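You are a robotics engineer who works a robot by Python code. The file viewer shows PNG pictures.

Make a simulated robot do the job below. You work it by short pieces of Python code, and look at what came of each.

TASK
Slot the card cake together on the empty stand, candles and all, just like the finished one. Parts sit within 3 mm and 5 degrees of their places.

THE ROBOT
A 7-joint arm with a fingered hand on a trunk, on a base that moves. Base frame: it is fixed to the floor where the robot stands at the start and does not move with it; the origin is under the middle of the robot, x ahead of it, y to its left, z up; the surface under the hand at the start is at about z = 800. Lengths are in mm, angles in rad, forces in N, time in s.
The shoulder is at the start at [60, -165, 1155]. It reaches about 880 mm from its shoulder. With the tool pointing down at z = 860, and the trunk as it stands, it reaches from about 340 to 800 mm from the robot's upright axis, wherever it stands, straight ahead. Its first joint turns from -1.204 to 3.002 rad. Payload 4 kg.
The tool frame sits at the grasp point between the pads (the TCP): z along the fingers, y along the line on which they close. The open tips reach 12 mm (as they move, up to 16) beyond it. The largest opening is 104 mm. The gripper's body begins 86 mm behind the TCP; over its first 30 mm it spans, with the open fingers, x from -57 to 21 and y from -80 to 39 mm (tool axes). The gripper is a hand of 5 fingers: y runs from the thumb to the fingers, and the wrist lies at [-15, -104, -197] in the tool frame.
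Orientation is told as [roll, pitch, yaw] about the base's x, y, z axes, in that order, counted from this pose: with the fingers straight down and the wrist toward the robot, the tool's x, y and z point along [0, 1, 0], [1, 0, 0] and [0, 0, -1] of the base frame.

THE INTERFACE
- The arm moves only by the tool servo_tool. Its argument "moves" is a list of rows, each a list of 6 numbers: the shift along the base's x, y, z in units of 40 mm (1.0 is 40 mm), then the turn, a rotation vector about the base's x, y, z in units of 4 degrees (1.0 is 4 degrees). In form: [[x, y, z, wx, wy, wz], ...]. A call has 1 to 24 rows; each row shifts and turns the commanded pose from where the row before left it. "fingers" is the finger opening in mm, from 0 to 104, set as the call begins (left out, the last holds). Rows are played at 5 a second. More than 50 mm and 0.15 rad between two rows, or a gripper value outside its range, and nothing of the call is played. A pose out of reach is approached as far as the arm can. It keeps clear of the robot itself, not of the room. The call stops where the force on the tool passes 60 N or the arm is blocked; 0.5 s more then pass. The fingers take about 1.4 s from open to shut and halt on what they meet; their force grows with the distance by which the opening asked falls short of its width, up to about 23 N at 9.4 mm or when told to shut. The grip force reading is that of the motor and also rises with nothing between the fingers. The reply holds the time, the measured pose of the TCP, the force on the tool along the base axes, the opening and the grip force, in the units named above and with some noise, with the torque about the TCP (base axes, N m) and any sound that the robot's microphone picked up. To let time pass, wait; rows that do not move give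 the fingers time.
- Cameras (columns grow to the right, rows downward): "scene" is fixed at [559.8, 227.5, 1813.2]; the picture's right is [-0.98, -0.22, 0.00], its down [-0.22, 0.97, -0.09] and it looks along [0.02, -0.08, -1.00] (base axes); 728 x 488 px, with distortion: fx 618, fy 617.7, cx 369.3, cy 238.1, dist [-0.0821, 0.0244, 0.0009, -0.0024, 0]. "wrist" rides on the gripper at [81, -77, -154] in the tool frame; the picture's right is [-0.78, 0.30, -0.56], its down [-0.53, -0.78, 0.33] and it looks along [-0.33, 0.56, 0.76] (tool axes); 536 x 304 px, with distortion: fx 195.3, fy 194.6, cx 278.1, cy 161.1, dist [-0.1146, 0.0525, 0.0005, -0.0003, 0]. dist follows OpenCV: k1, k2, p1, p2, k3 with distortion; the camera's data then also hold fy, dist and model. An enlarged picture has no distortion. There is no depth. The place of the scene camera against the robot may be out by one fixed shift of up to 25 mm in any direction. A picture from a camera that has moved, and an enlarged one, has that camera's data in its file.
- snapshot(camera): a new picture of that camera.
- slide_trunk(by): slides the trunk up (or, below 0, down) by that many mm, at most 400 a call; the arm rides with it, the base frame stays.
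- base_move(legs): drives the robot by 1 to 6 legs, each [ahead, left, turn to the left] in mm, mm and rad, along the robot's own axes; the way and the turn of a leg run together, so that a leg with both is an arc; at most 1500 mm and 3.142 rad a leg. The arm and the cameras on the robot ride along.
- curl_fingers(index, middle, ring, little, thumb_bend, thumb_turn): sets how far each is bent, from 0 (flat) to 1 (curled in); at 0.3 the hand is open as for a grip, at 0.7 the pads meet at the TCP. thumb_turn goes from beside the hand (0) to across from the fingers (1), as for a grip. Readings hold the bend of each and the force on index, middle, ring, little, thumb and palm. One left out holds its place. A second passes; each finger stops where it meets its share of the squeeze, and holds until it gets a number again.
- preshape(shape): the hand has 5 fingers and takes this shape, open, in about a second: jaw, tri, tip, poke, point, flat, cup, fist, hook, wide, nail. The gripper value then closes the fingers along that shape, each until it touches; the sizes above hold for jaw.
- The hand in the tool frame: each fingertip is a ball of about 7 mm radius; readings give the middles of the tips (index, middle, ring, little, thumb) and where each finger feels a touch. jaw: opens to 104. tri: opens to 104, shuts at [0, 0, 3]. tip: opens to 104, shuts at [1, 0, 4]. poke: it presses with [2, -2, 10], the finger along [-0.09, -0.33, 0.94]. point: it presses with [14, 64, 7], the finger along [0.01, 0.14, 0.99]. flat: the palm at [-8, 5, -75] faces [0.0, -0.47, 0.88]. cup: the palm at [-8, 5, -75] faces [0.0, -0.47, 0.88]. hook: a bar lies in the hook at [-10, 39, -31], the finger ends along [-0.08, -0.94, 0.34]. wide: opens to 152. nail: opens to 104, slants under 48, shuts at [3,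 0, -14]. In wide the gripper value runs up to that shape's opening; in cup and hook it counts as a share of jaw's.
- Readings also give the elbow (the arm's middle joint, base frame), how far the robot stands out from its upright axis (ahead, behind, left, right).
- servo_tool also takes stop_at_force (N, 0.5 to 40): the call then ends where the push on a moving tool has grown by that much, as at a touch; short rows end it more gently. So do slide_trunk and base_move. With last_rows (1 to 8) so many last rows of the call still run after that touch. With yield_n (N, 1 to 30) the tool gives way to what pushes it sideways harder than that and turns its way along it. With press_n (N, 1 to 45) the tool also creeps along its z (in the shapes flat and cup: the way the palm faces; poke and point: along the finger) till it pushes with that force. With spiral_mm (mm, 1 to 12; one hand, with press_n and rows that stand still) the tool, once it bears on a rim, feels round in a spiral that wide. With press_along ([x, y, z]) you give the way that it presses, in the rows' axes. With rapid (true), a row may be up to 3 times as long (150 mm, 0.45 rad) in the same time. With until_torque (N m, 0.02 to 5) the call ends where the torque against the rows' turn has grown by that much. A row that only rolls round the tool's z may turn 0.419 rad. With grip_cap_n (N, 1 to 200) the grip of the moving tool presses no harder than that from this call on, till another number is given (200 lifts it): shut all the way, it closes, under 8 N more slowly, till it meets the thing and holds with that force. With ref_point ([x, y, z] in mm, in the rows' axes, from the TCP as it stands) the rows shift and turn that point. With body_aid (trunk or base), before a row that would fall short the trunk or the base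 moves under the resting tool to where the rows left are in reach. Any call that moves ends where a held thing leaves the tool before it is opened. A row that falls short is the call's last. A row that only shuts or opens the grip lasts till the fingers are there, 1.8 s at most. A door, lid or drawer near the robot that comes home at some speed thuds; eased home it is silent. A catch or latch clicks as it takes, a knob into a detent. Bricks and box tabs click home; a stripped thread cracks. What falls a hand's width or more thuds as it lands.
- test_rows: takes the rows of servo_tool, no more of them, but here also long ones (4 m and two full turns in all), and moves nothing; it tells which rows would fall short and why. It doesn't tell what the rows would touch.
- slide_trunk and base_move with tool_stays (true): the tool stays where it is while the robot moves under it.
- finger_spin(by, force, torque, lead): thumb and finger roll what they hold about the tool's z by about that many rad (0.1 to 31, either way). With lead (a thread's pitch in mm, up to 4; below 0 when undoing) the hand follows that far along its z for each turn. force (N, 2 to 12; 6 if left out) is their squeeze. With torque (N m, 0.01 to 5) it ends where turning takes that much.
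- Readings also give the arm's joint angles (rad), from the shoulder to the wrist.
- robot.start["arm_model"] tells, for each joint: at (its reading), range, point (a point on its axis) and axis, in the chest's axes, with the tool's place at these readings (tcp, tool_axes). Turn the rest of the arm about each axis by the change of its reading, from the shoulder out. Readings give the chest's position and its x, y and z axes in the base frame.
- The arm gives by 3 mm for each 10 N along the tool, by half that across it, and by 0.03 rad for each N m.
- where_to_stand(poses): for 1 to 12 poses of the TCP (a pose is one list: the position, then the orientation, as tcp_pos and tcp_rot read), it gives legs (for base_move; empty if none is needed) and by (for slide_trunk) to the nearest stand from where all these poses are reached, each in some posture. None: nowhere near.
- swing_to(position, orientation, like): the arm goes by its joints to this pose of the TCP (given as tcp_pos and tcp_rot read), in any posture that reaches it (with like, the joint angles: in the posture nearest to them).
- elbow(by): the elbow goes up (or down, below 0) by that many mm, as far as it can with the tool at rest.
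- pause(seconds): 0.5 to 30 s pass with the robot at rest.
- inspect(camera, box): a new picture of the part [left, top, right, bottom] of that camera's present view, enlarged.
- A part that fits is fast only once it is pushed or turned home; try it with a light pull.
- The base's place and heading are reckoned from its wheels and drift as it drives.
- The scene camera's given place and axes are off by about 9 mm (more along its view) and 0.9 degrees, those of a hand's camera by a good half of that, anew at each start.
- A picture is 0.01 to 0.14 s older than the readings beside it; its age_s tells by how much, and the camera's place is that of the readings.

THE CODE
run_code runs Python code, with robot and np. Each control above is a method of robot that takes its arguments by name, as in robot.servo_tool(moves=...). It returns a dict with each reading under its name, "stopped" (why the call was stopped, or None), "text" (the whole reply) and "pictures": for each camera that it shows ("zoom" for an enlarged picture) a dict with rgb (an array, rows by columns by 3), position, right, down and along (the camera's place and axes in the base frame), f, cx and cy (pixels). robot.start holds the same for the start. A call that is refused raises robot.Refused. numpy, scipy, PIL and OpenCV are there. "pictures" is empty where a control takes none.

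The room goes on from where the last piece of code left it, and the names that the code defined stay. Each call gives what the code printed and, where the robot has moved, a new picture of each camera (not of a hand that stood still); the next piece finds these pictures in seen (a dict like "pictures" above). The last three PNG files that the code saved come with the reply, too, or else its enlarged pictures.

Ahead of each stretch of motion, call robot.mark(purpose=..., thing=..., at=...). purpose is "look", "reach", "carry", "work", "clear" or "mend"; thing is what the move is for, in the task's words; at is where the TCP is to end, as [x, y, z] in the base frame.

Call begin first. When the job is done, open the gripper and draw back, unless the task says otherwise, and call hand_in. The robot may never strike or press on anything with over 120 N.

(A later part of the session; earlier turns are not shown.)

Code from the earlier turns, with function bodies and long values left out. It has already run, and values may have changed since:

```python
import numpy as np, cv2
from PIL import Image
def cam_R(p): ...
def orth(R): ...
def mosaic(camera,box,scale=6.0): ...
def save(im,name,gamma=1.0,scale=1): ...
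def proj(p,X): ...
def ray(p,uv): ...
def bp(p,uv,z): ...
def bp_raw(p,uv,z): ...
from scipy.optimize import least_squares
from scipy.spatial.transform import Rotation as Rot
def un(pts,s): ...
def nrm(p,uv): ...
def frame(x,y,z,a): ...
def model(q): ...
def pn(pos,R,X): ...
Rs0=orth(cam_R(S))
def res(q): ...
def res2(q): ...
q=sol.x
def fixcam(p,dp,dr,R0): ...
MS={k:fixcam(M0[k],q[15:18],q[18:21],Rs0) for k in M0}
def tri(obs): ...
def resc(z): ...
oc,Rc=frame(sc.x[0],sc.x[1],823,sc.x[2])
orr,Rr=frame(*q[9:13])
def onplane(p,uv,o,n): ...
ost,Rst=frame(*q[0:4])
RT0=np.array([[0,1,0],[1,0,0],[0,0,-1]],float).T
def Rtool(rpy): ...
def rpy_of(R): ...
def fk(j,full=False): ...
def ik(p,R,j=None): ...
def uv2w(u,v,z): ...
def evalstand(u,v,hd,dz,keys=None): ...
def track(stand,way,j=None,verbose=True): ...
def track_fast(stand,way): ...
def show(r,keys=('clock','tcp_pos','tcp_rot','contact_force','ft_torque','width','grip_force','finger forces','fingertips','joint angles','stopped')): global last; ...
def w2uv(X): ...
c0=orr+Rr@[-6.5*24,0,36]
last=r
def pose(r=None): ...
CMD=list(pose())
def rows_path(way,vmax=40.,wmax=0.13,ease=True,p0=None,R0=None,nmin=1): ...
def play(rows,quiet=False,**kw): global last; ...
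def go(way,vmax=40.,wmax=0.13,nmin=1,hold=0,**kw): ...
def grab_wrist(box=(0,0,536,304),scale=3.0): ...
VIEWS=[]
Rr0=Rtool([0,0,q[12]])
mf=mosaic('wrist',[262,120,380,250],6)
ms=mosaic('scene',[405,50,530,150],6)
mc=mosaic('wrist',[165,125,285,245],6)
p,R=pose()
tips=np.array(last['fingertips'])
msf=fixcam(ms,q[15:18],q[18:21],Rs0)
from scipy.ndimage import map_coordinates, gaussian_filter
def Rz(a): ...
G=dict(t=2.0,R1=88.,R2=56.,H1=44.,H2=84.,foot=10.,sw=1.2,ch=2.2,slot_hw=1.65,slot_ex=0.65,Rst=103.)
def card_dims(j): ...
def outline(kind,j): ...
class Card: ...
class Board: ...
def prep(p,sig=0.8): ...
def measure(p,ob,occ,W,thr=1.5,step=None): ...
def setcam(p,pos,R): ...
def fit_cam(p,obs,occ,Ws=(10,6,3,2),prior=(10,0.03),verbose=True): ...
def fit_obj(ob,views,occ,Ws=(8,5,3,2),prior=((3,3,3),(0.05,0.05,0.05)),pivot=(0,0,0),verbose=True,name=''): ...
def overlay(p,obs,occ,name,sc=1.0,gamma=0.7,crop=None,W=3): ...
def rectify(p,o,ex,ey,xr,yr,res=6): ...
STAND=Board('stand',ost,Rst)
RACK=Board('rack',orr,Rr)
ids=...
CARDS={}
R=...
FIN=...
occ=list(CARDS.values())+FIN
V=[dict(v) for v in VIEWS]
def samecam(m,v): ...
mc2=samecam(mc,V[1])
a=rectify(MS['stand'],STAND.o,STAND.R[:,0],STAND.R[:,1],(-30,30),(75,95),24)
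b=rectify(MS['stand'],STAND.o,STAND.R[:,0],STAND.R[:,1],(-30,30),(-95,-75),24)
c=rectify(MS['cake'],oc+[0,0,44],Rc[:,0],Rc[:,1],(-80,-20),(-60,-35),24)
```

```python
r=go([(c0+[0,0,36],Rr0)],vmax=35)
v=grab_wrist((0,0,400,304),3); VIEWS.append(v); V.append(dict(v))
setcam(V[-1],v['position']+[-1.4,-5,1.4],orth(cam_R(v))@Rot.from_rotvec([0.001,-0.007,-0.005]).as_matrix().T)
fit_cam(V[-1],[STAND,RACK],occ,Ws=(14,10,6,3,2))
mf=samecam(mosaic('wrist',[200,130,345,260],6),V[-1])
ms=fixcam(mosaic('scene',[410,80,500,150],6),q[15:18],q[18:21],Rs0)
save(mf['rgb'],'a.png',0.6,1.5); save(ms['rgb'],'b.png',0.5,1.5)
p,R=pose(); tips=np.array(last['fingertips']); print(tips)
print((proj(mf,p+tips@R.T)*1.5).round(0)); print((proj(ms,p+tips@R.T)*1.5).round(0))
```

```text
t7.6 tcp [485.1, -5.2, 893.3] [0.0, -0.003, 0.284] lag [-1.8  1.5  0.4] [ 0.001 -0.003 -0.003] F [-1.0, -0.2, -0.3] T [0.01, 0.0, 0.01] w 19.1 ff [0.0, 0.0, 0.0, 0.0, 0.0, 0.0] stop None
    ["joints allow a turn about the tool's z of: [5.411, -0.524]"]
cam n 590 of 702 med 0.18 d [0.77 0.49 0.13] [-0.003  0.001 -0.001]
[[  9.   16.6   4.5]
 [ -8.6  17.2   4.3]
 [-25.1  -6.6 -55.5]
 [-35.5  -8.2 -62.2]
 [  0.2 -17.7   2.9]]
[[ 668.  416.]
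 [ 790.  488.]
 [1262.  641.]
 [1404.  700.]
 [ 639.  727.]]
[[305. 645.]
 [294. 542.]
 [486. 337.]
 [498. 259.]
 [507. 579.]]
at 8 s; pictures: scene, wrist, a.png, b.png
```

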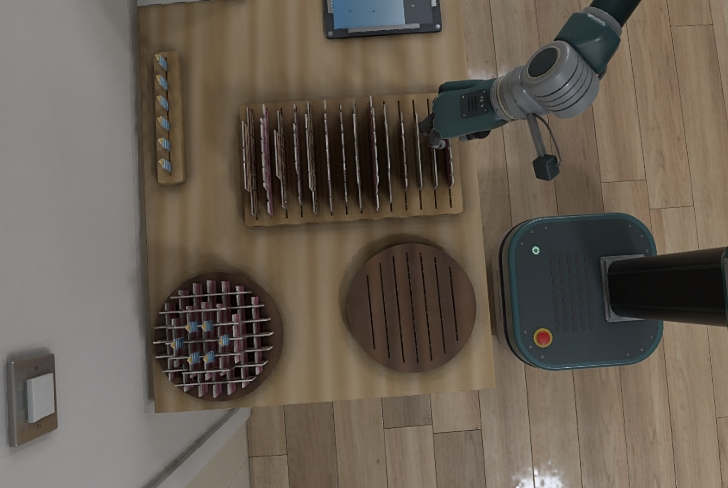

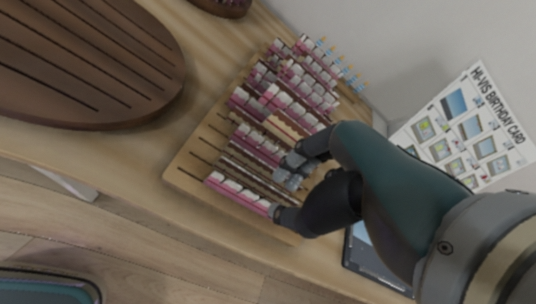

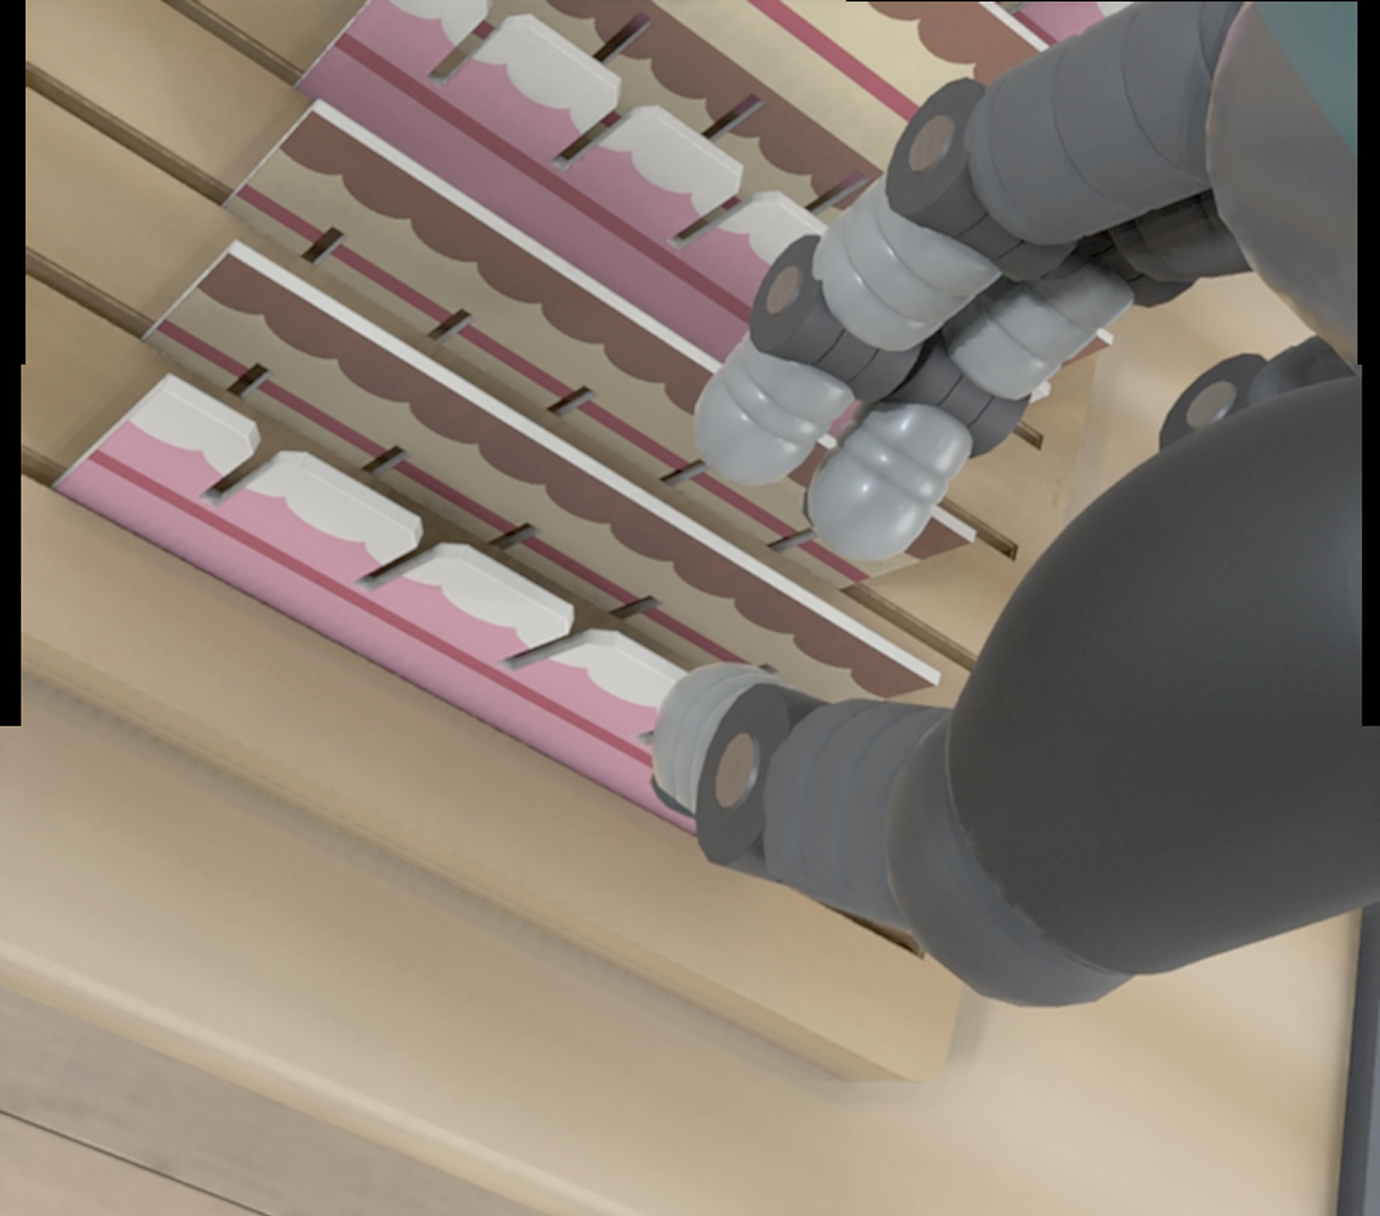

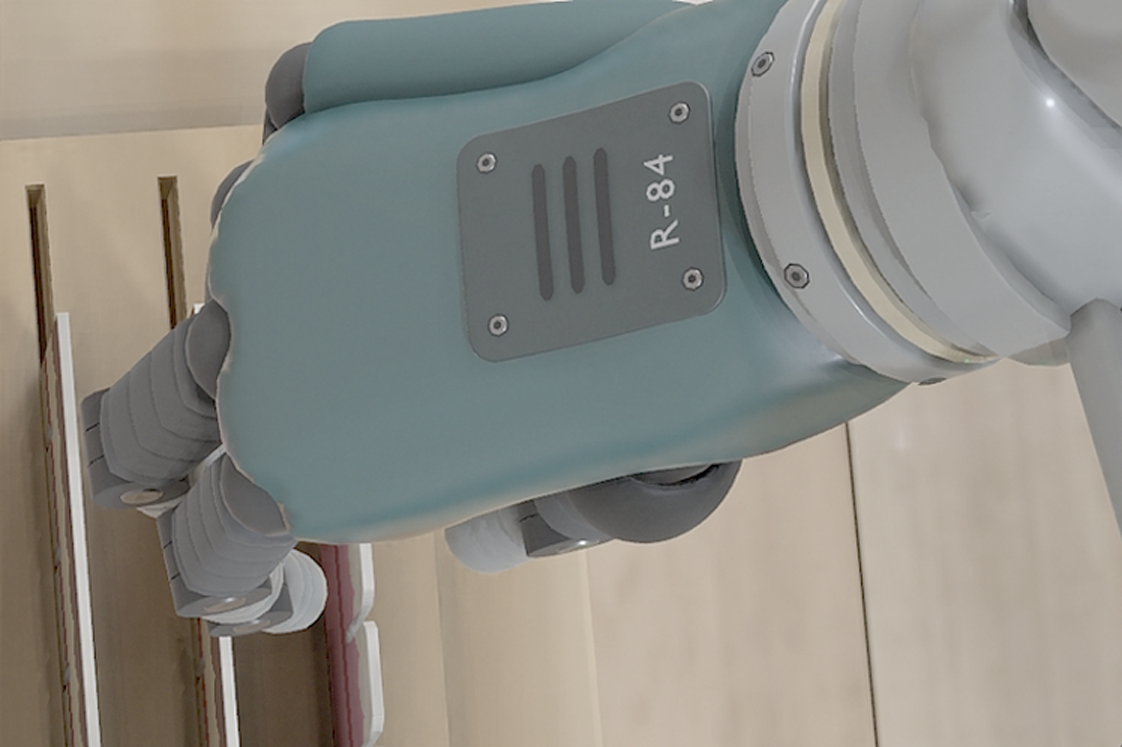

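```python
pts={'index tip':((753,428),(286,592)),'thumb tip':((715,730),(487,531)),'DIP':((783,288),(243,626)),'PIP':((931,143),(226,604)),'thumb IP':((736,769),(575,546))}
for k,(a,b) in pts.items():
    X,e=tri([(mf,un(a,1.5)),(ms,un(b,1.5))]); print(k,X.round(1),((X-p)@R).round(1),e)
print(p+tips@R.T)
for v0,v in zip(VIEWS,V):
    p_,R_=v['tcp']; print((v['position']-p_)@R_,(v0['position']-p_)@R_,Rot.from_matrix(cam_R(v)@R_).as_rotvec(),Rot.from_matrix(orth(cam_R(v0))@R_).as_rotvec(), v['position']-v0['position'])
```

```text
index tip [503.8   0.5 892. ] [ 0.2 19.5  1.4] [np.float64(1.5), np.float64(1.1)]
thumb tip [473.3 -16.6 891.8] [ -7.7 -14.5   1.4] [np.float64(1.0), np.float64(0.6)]
DIP [510.4  11.  904.7] [  8.5  28.8 -11.4] [np.float64(0.7), np.float64(0.5)]
PIP [515.4  14.7 930.8] [ 10.7  34.8 -37.4] [np.float64(0.0), np.float64(0.0)]
thumb IP [460.8 -12.1 912. ] [  0.2 -25.2 -18.8] [np.float64(1.0), np.float64(0.6)]
[[498.526   8.095 888.85 ]
 [504.033  -8.633 889.052]
 [485.638 -31.191 948.78 ]
 [486.996 -41.628 955.475]
 [468.061  -9.965 890.347]]
[  80.305  -77.808 -156.899] [  81.     -78.717 -153.664] [ 0.687 -0.675 -2.509] [ 0.674 -0.675 -2.509] [ 0.928 -0.699  3.229]
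[  77.222  -80.026 -154.63 ] [  81.699  -77.302 -153.247] [ 0.68  -0.677 -2.509] [ 0.673 -0.669 -2.506] [-1.365 -5.065  1.362]
[  77.19  -80.58 -155.67] [  81.344  -78.717 -154.137] [ 0.68  -0.678 -2.509] [ 0.671 -0.674 -2.506] [-0.629 -4.511  1.528]
at 8 s; pictures: none, as the robot has not moved
```

```python
D_MB=np.array([5.2,-7.1,2.3])
HE={}
HE['Rct']=Rot.from_rotvec([0.68,-0.678,-2.509]).as_matrix()
p,R=pose(); Rm=cam_R(V[-1]).T@HE['Rct']
HE['c']=(V[-1]['position']-(p+D_MB))@Rm; print(HE['c'])
HANDPOLY=nrm(VIEWS[1],[(1050,385),(975,420),(910,450),(865,500),(843,555),(835,605),(822,640),(826,700),(868,738),(930,768),(990,768),(1130,725),(1195,865),(1295,985),(1700,985),(1700,590),(1480,600),(1240,445),(1110,378)])
def addmask(m,poly=None):
    mk=np.zeros(m['rgb'].shape[:2],np.uint8); P=(HANDPOLY if poly is None else poly)*m['f']+[m['cx'],m['cy']]
    cv2.fillPoly(mk,[P.astype(np.int32)],1); m['mask']=mk>0; return m
def tool_from_cam(v):
    R=cam_R(v).T@HE['Rct']; return v['position']-R@HE['c'],R
def cam_from_tool(v,p,R): setcam(v,p+R@HE['c'],HE['Rct']@R.T)
OFF=[np.zeros(3),np.eye(3)]
def set_est(p,R): OFF[0]=p-CMD[0]; OFF[1]=R@CMD[1].T
def est(): return CMD[0]+OFF[0],OFF[1]@CMD[1]
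def to_cmd(p,R): return np.asarray(p,float)-OFF[0],OFF[1].T@R
def gom(way,**kw): return go([to_cmd(p,R) for p,R in way],**kw)
set_est(*tool_from_cam(V[-1])); print(OFF)
CAL=[(v0['tcp'],v0['cmd'],v['position'].copy(),cam_R(v).copy()) for v0,v in zip(VIEWS,V)]
ON=[]   # cards on the stand
def scene_objs(): return list(CARDS.values())+FIN+ON
def look(box=(0,0,400,304),scale=3.0,extra=(),boards=None,Ws=(10,6,3,2),held=None):
    v=addmask(grab_wrist(box,scale)); cam_from_tool(v,*est())
    if held is not None: place_held(held)
    oc_=scene_objs()+([held] if held is not None else [])
    fit_cam(v,(boards or [STAND,RACK])+list(extra),oc_,Ws=Ws)
    set_est(*tool_from_cam(v)); CAL.append((v['tcp'],v['cmd'],v['position'].copy(),cam_R(v).copy()))
    return v
def hold(card):
    p,R=est(); card.ho=(card.o-p)@R; card.hR=R.T@card.R
def place_held(card,pr=None):
    p,R=pr or est(); card.o=p+R@card.ho; card.R=R@card.hR
def top(card): return G['H2'] if abs(card.j)<3 else G['H1']
c=CARDS[0]
fit_obj(c,[addmask(mf),MS['rack2']],scene_objs(),prior=((0.3,3,1),(0.003,0.05,0.003)))
gp=c.o+c.R@[0,-4.4,top(c)-2.3]
robot.mark(purpose='reach',thing='short pink card',at=(gp-D_MB).tolist())
Rg=RACK.R@RT0
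r=gom([(gp+[0,0,18],Rg),(gp,Rg)],vmax=12,fingers=12)
v=look()
print('tcp in card frame',((est()[0]-c.o)@c.R).round(2),np.degrees(rpy_of(est()[1])).round(2))
mf=samecam(mosaic('wrist',[200,130,345,260],6),v); save(mf['rgb'],'a.png',0.6,1.0)
```

```text
[  85.438  -83.601 -153.386]
[array([ 3.423, -5.643,  2.712]), array([[ 1.   ,  0.003, -0.003],
       [-0.003,  1.   , -0.001],
       [ 0.003,  0.001,  1.   ]])]
 inl ['40/40', '48/79'] d [ 0.44  0.1  -0.15] [ 0.02 -0.43  0.2 ]
t8.9 tcp [482.8, -3.7, 860.1] [0.002, -0.004, 0.284] lag [-2.2  1.8  1.9] [ 0.004 -0.006 -0.006] F [-0.3, 0.6, 0.9] T [0.03, 0.02, 0.02] w 10.6 ff [0.0, 0.0, 0.0, 0.1, 0.0, 0.0] stop None
    ["joints allow a turn about the tool's z of: [5.411, -0.524]"]
cam n 436 of 455 med 0.19 d [-0.79 -0.15  0.92] [ 0.002 -0.002 -0.004]
tcp in card frame [-0.7  -4.36 42.7 ] [ 0.1  -0.15 16.21]
at 9 s; pictures: scene, wrist, a.png
```

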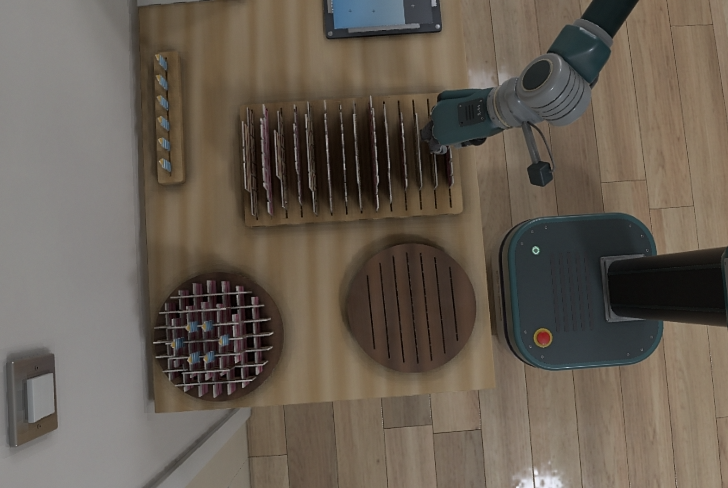

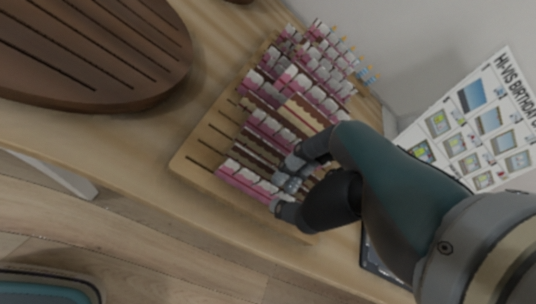

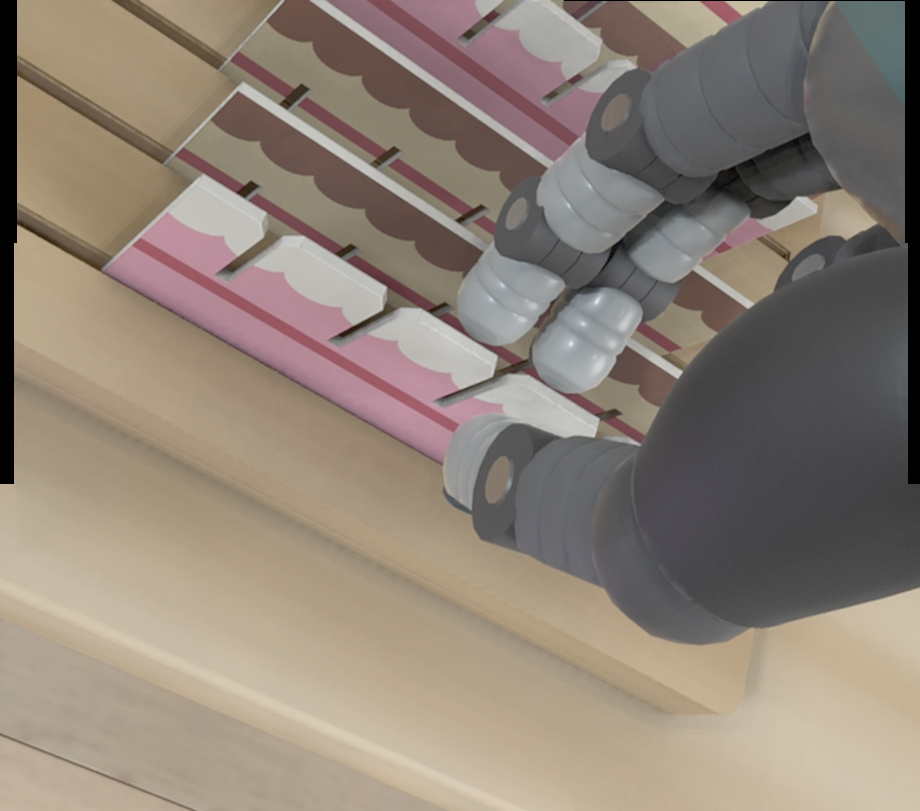

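```python
r=gom([(gp,Rg)],fingers=0,grip_cap_n=15,hold=3)
print(r['fingertips'],r['grip_force'],r['bend'])
v=look()
mf=addmask(samecam(mosaic('wrist',[200,130,345,260],6),v)); save(mf['rgb'],'a.png',0.6,1.0)
fit_obj(c,[mf],scene_objs(),prior=((0.5,3,1),(0.01,0.05,0.01)))
hold(c); print(c.ho,np.degrees(Rot.from_matrix(RT0@c.hR).as_rotvec()))
print('tcp in card frame',((est()[0]-c.o)@c.R).round(2))
```

```text
t10.2 tcp [483.0, -4.0, 858.1] [-0.004, 0.006, 0.294] lag [-2.7  1.3  0.9] [-0.002 -0.     0.001] F [0.6, 0.0, 0.4] T [-0.02, -0.03, -0.08] w 0.0 ff [8.5, 6.9, 0.0, 0.0, 15.1, 0.0] stop None
    ['mean force: [0.3, 0.33, 0.21]', 'touch: [[10.1, 0.6, 4.0], [-9.9, 1.3, 4.0], -, -, [-0.1, -1.2, 3.1]]', "joints allow a turn about the tool's z of: [5.411, -0.524]"]
[[10.2, 5.1, 3.4], [-10.3, 4.7, 3.9], [-25.2, -6.8, -60.3], [-36.0, -6.7, -67.1], [-0.3, -5.8, 2.8]] 15.4 [0.7, 0.71, 0.99, 1.0, 0.71, 1.0]
cam n 419 of 444 med 0.19 d [ 0.56  0.59 -0.38] [-0.007  0.005  0.005]
 inl ['34/34'] d [0.03 0.24 0.06] [ 1.24  0.67 -0.04]
[ 5.03   0.238 41.154] [ 1.697  0.227 -0.185]
tcp in card frame [-0.39 -3.81 41.28]
at 10 s; pictures: scene, wrist, a.png
```

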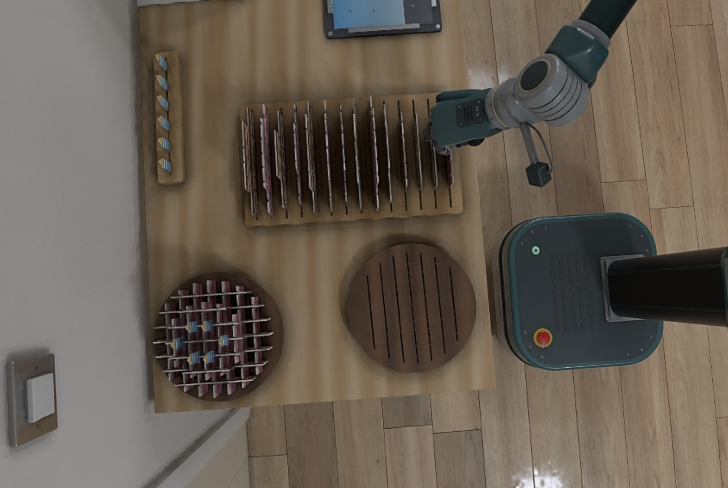

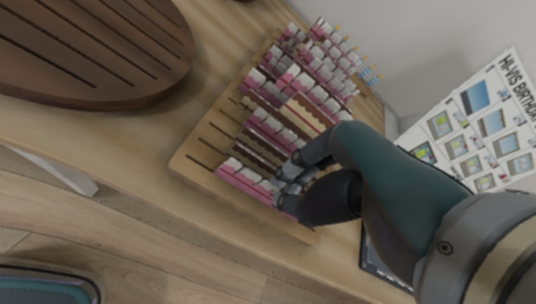

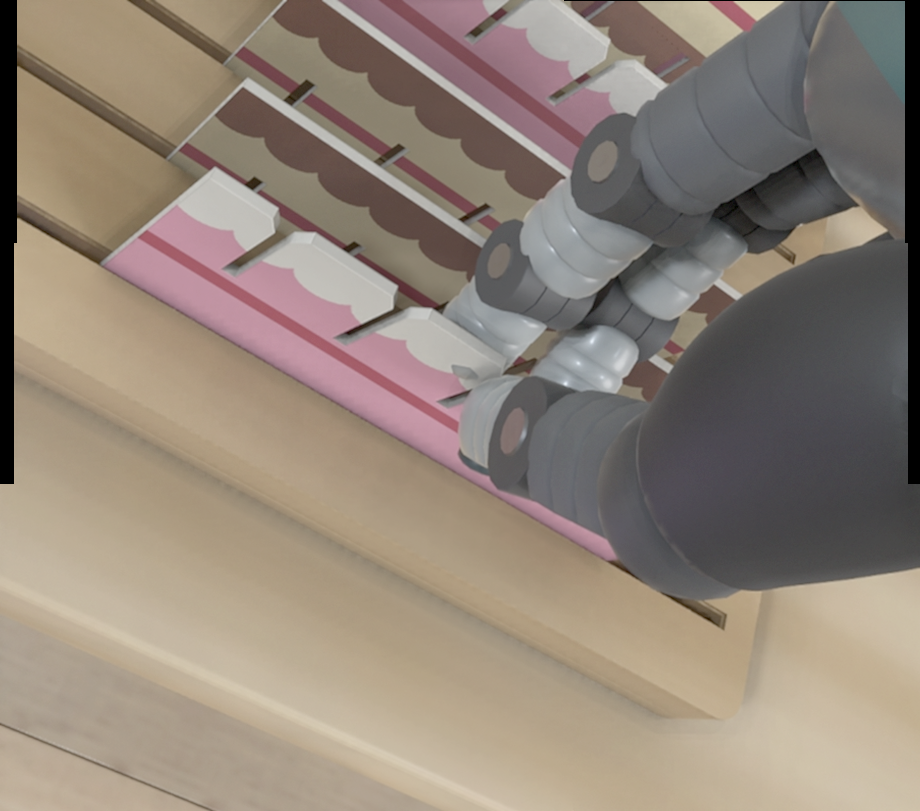

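```python
held=CARDS.pop(0); held.zmin=None
def tool_for(card,o,R):
    Rt=R@card.hR.T; return o-Rt@card.ho,Rt
slot_o=STAND.o+STAND.R@[66,0,0]
pt,Rt=tool_for(held,slot_o+[0,0,G['foot']+14],STAND.R)
robot.mark(purpose='carry',thing='short pink card',at=(pt-[0,0,24]-D_MB).tolist())
p,R=est()
r=gom([(p+[0,0,22],R)],vmax=10)
p,R=est()
r=gom([(p+[0,8,30],R),(pt+[0,-25,22],Rt),(pt,Rt)],vmax=35)
v=look(held=held,Ws=(14,10,6,3,2))
place_held(held)
mf=addmask(samecam(mosaic('wrist',[170,110,350,290],5),v))
ms=fixcam(mosaic('scene',[320,225,460,385],6),q[15:18],q[18:21],Rs0)
overlay(mf,[held,STAND],[held],'a.png',1.2,W=6); overlay(ms,[held,STAND],[held],'b.png',1.1,W=6)
```

```text
t11.5 tcp [485.8, -2.4, 880.4] [-0.004, 0.006, 0.294] lag [0.1 2.9 1.2] [-0.002 -0.     0.001] F [-0.3, -0.9, 0.6] T [0.0, 0.0, 0.01] w 0.0 ff [8.2, 7.0, 0.0, 0.0, 15.1, 0.0] stop None
    ['touch: [[8.8, 0.0, 4.2], [-10.3, 0.7, 4.3], -, -, [0.3, -1.1, 2.7]]', "joints allow a turn about the tool's z of: [5.411, -0.524]"]
t14.1 tcp [547.9, 275.2, 886.4] [-0.02, -0.008, 0.321] lag [-0.9  2.1  1.4] [ 0.006 -0.001 -0.004] F [0.8, 0.4, 0.3] T [0.0, -0.01, -0.03] w 0.0 ff [8.3, 6.7, 0.0, 0.1, 15.1, 0.1] stop None
    ['touch: [[7.4, 0.2, 4.4], [-8.8, 1.3, 2.7], -, -, [0.2, -1.7, 3.2]]', "joints allow a turn about the tool's z of: [5.236, -0.873]"]
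cam n 336 of 570 med 0.68 d [ 15.57 -10.12   9.57] [ 0.052  0.059 -0.002]
at 14 s; pictures: scene, wrist, a.png, b.png
```

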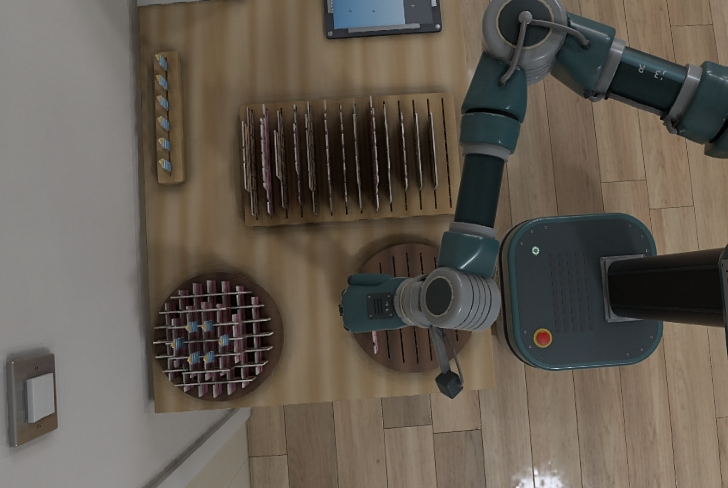

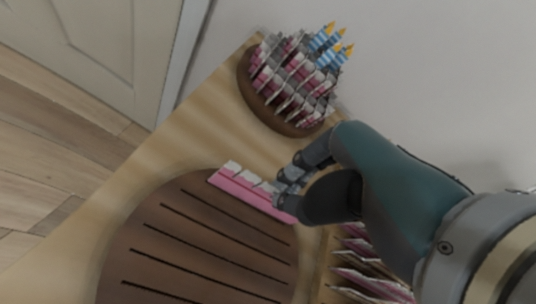

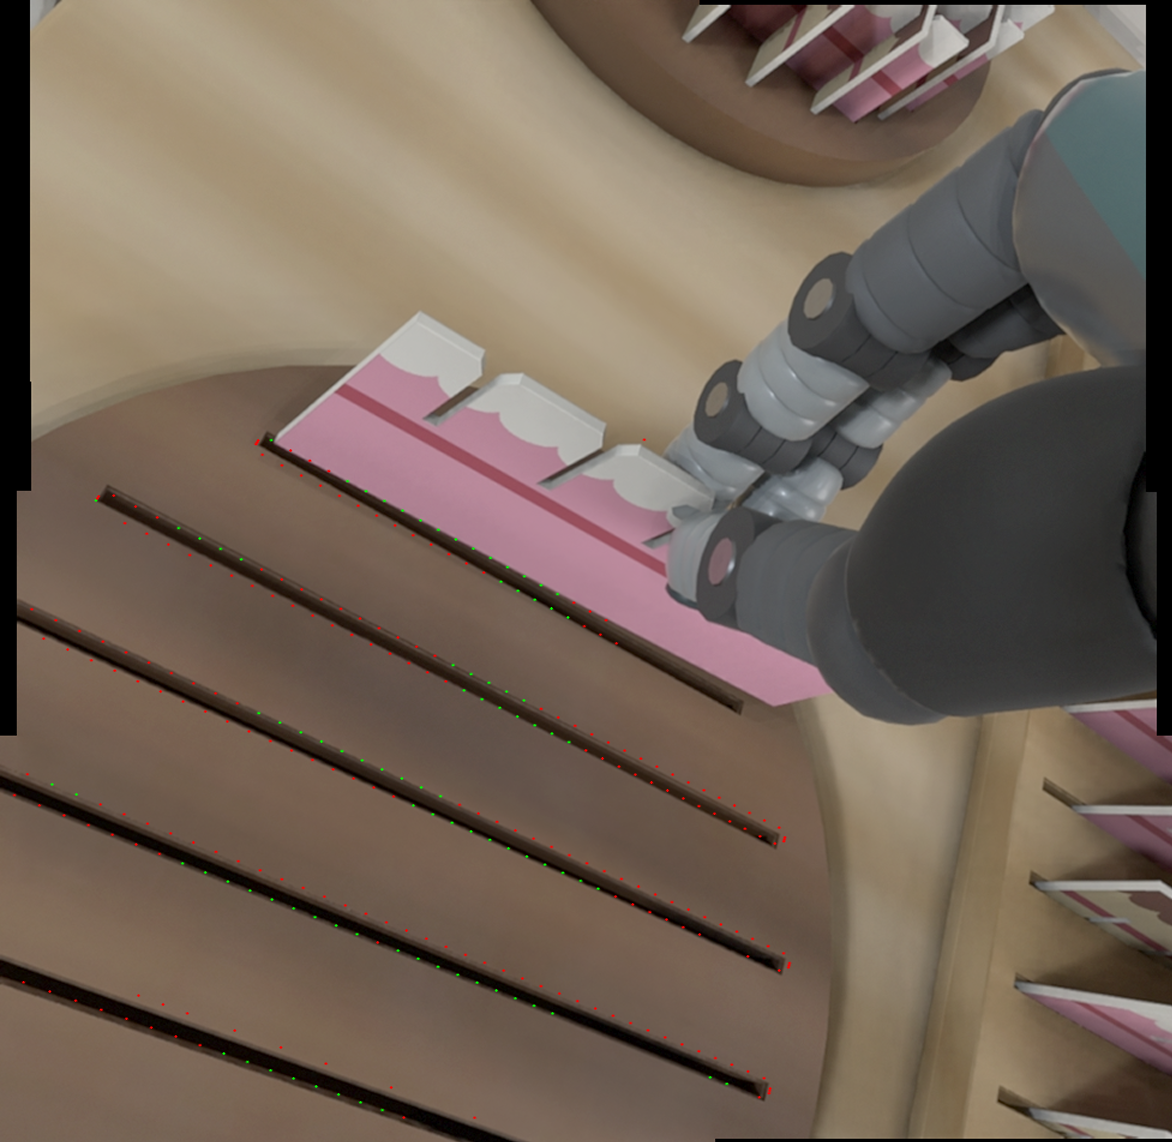

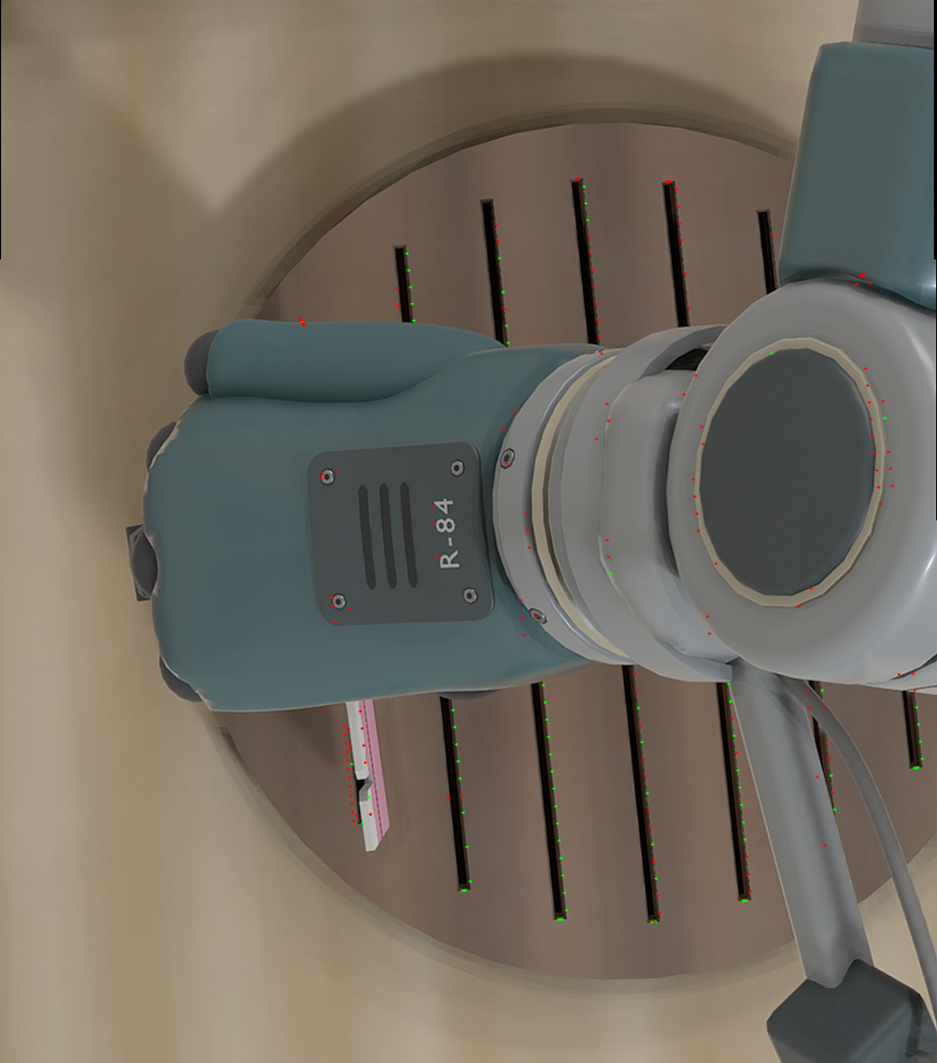

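```python
def grads(p,sig=1.5):
    key='gr%.1f'%sig
    if key not in p:
        prep(p); g=gaussian_filter(p['g'],sig); gy,gx=np.gradient(g); ok=p['valid']&~p['mask'] if 'mask' in p else p['valid']
        p[key]=(gx*ok,gy*ok)
    return p[key]
def vis_samples(p,ob,occ):
    cam=p['position']; A=ob.samples(cam); X=A[:,:3]@ob.R.T+ob.o
    ok=((X-cam)@np.array(p['along'])>10)
    for o in occ:
        if o is not ob: ok&=~o.hides(cam,X)
    if isinstance(ob,Card): ok&=~ob.hides(cam,X,margin=-0.6,eps=3)
    A,X=A[ok],X[ok]; uv=proj(p,X)
    T=proj(p,X+0.1*A[:,3:6]@ob.R.T)-uv; T/=np.linalg.norm(T,axis=1)[:,None]; N=np.c_[-T[:,1],T[:,0]]
    B=proj(p,X+0.1*A[:,6:9]@ob.R.T)-uv; N*=np.where((B*N).sum(1)<0,-1,1)[:,None]
    return A,X,N
def score(p,X,N,flag,sig=1.5):
    gx,gy=grads(p,sig); uv=proj(p,X); h,w=gx.shape
    iu=np.clip(uv[...,0].round().astype(int),0,w-1); iv=np.clip(uv[...,1].round().astype(int),0,h-1)
    d=gx[iv,iu]*N[:,0]+gy[iv,iu]*N[:,1]; d=d*((iu>0)&(iu<w-1)&(iv>0)&(iv<h-1))
    d=np.where(flag==0,np.abs(d),d)
    return (np.tanh(d/3)*np.where(flag==2,3,1)).sum(-1)
def coarse_cam(p,obs,occ,rng=8,st=0.5):
    S_=[vis_samples(p,o,occ) for o in obs]; A=np.vstack([s[0] for s in S_]); X=np.vstack([s[1] for s in S_]); N=np.vstack([s[2] for s in S_])
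    g=np.arange(-rng,rng+.01,st); D=np.array([(a,b,c) for a in g for b in g for c in (-3,0,3)])
    sc=np.concatenate([score(p,X[None]-d[:,None,:],N,A[:,9]) for d in np.array_split(D,20)]); k=sc.argmax()
    p['position']=p['position']+D[k]; return D[k],sc[k]
def coarse_obj(ob,views,occ,grid,pivot):
    pv=np.array(pivot,float); D=np.array(np.meshgrid(*grid,indexing='ij')).reshape(6,-1).T; tot=np.zeros(len(D))
    Rs=Rot.from_rotvec(np.radians(D[:,3:])).as_matrix()
    for p in views:
        A,X,N=vis_samples(p,ob,occ)
        for idx in np.array_split(np.arange(len(D)),max(1,len(D)//2000)):
            L=np.einsum('kij,nj->kni',Rs[idx],A[:,:3]-pv)+pv+D[idx,None,:3]
            tot[idx]+=score(p,L@ob.R.T+ob.o,N,A[:,9])
    k=tot.argmax(); R0=ob.R.copy(); ob.R=R0@Rs[k]; ob.o=ob.o+R0@(pv+D[k,:3])-ob.R@pv
    return D[k],tot[k]
CAL.pop()
def reading_est():
    p,R=pose(); return p+D_MB,R
cam_from_tool(v,*reading_est()); place_held(held,reading_est())
occ=scene_objs()+[held]
print(coarse_cam(v,[STAND,RACK],occ))
fit_cam(v,[STAND,RACK]+FIN,occ,Ws=(5,3,2,2),prior=(5,0.01))
set_est(*tool_from_cam(v)); place_held(held)
print(est()[0]-pose()[0],rpy_of(est()[1]),last['tcp_rot'])
mf=samecam(mf,v)
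pv=(est()[0]+est()[1]@[0,0,3.5]-held.o)@held.R
ar=lambda a,s:np.arange(-a,a+1e-6,s)
print(coarse_obj(held,[mf],[],[ar(1,1),ar(2,1),ar(2,1),ar(3,1),ar(8,0.5),ar(2,1)],pv))
fit_obj(held,[mf],[],Ws=(6,4,2,2),pivot=pv)
overlay(mf,[held,STAND],[held],'a.png',1.2,W=6); overlay(ms,[held,STAND],[held],'b.png',2,W=6,crop=(400,1100,1300,1800))
```

```text
(array([1.5, 0.5, 0. ]), np.float64(458.6519010346038))
cam n 1694 of 2233 med 0.34 d [ 0.25  1.3  -1.35] [-0.008  0.001 -0.002]
[ 6.61  -6.748  1.264] [-0.027 -0.004  0.319] [-0.02, -0.008, 0.321]
(array([ 0., -1., -2.,  1.,  6.,  2.]), np.float64(76.18522545876672))
 inl ['78/78'] d [0.01 0.34 0.07] [ 0.18 -0.18  0.54]
at 14 s; pictures: a.png, b.png
```

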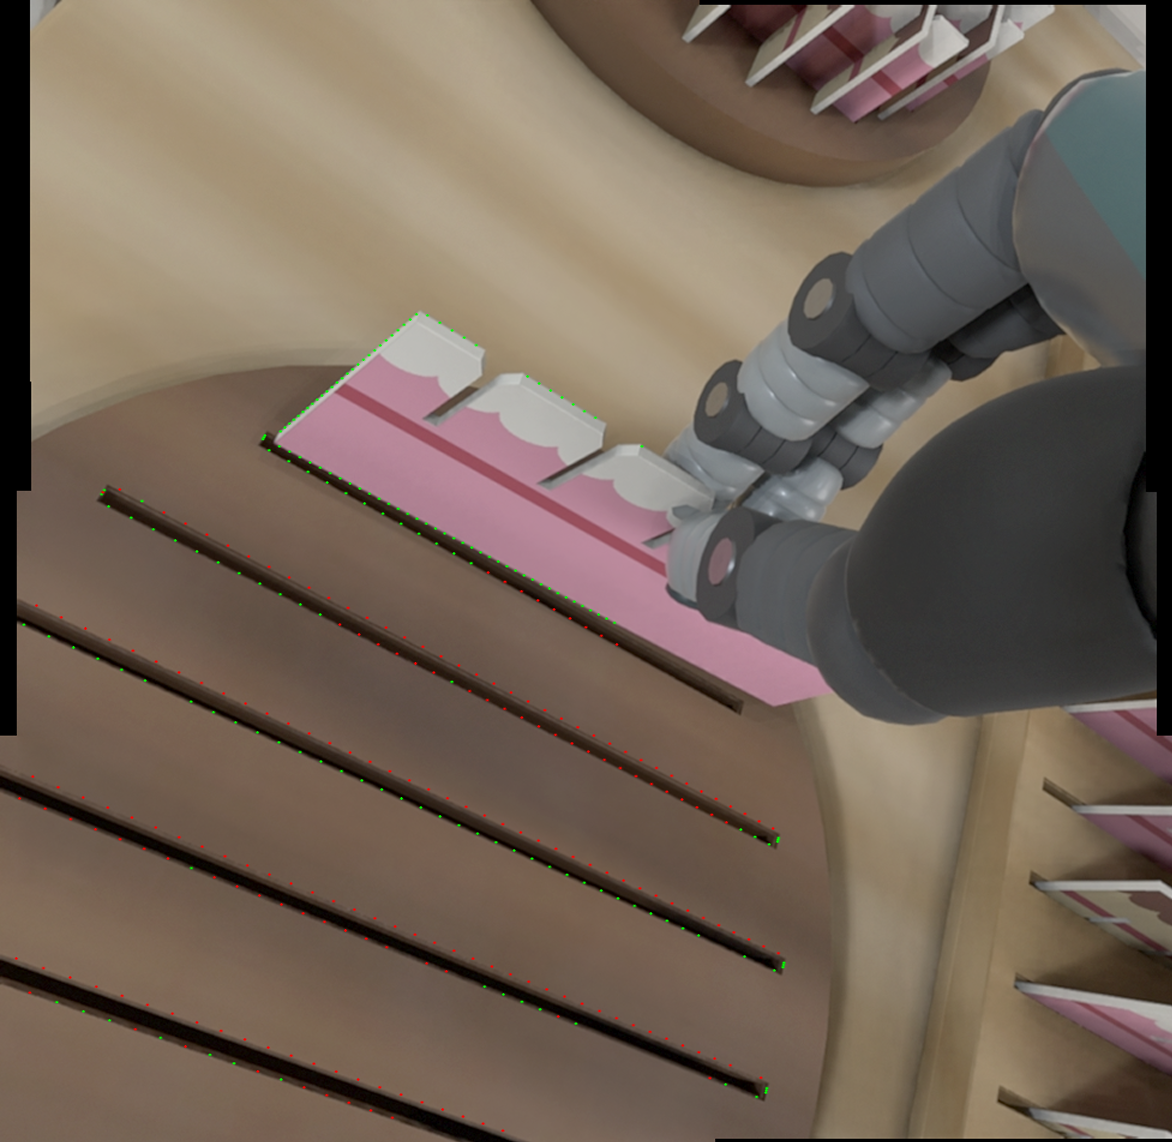

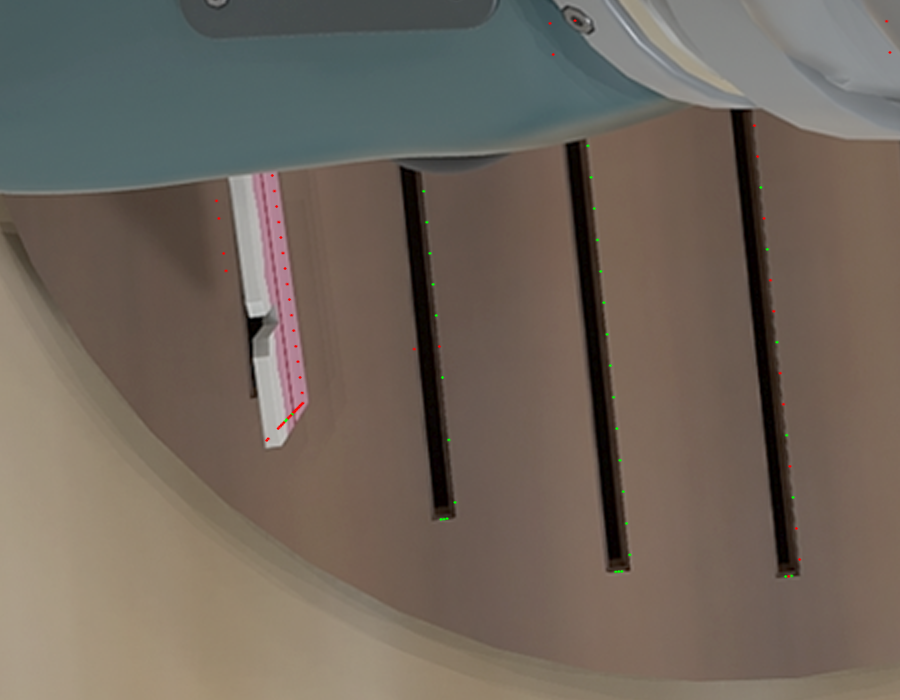

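```python
def profile(p,u0,yr=(-30,30),B=None):
    B=B or STAND
    xs=np.arange(-3.5,3.51,0.1); ys=np.linspace(*yr,200)
    X=B.o+(u0+xs)[None,:,None]*B.R[:,0]+ys[:,None,None]*B.R[:,1]; uv=proj(p,X)
    g=p['rgb'].astype(float).mean(2); return xs,map_coordinates(g,[uv[...,1],uv[...,0]],order=1).mean(0)
mw=addmask(samecam(mosaic('wrist',[110,150,320,304],6),v))
im=np.full((900,1440,3),255,np.uint8)
for row,(pic,B) in enumerate([(mw,STAND),(MS['stand'],STAND)]):
    for k,j in enumerate([-2,-1,0,1,2]):
        xs,pr=profile(pic,22*j,(0,50),B); cam=(pic['position']-B.o)@B.R
        pts=np.c_[k*288+144+xs*40,row*450+440-pr*4]
        cv2.polylines(im,[pts.astype(np.int32)],False,(0,0,0),1,cv2.LINE_AA)
        for x in (-1.65,-1.15,0,1.15,1.65): cv2.line(im,(int(k*288+144+x*40),row*450+20),(int(k*288+144+x*40),row*450+440),(255,0,0),1)
        cv2.putText(im,'%.2f'%((cam[0]-22*j)/cam[2]),(k*288+10,row*450+20),0,0.6,(0,0,255),1)
Image.fromarray(im).save('a.png')
a=rectify(mw,STAND.o,STAND.R[:,0],STAND.R[:,1],(-10,50),(72,92),24)
b=rectify(mw,STAND.o,STAND.R[:,0],STAND.R[:,1],(-10,50),(-92,-72),24)
save(np.vstack([a,b]),'b.png',0.5)
```

```text
at 14 s; pictures: a.png, b.png
```

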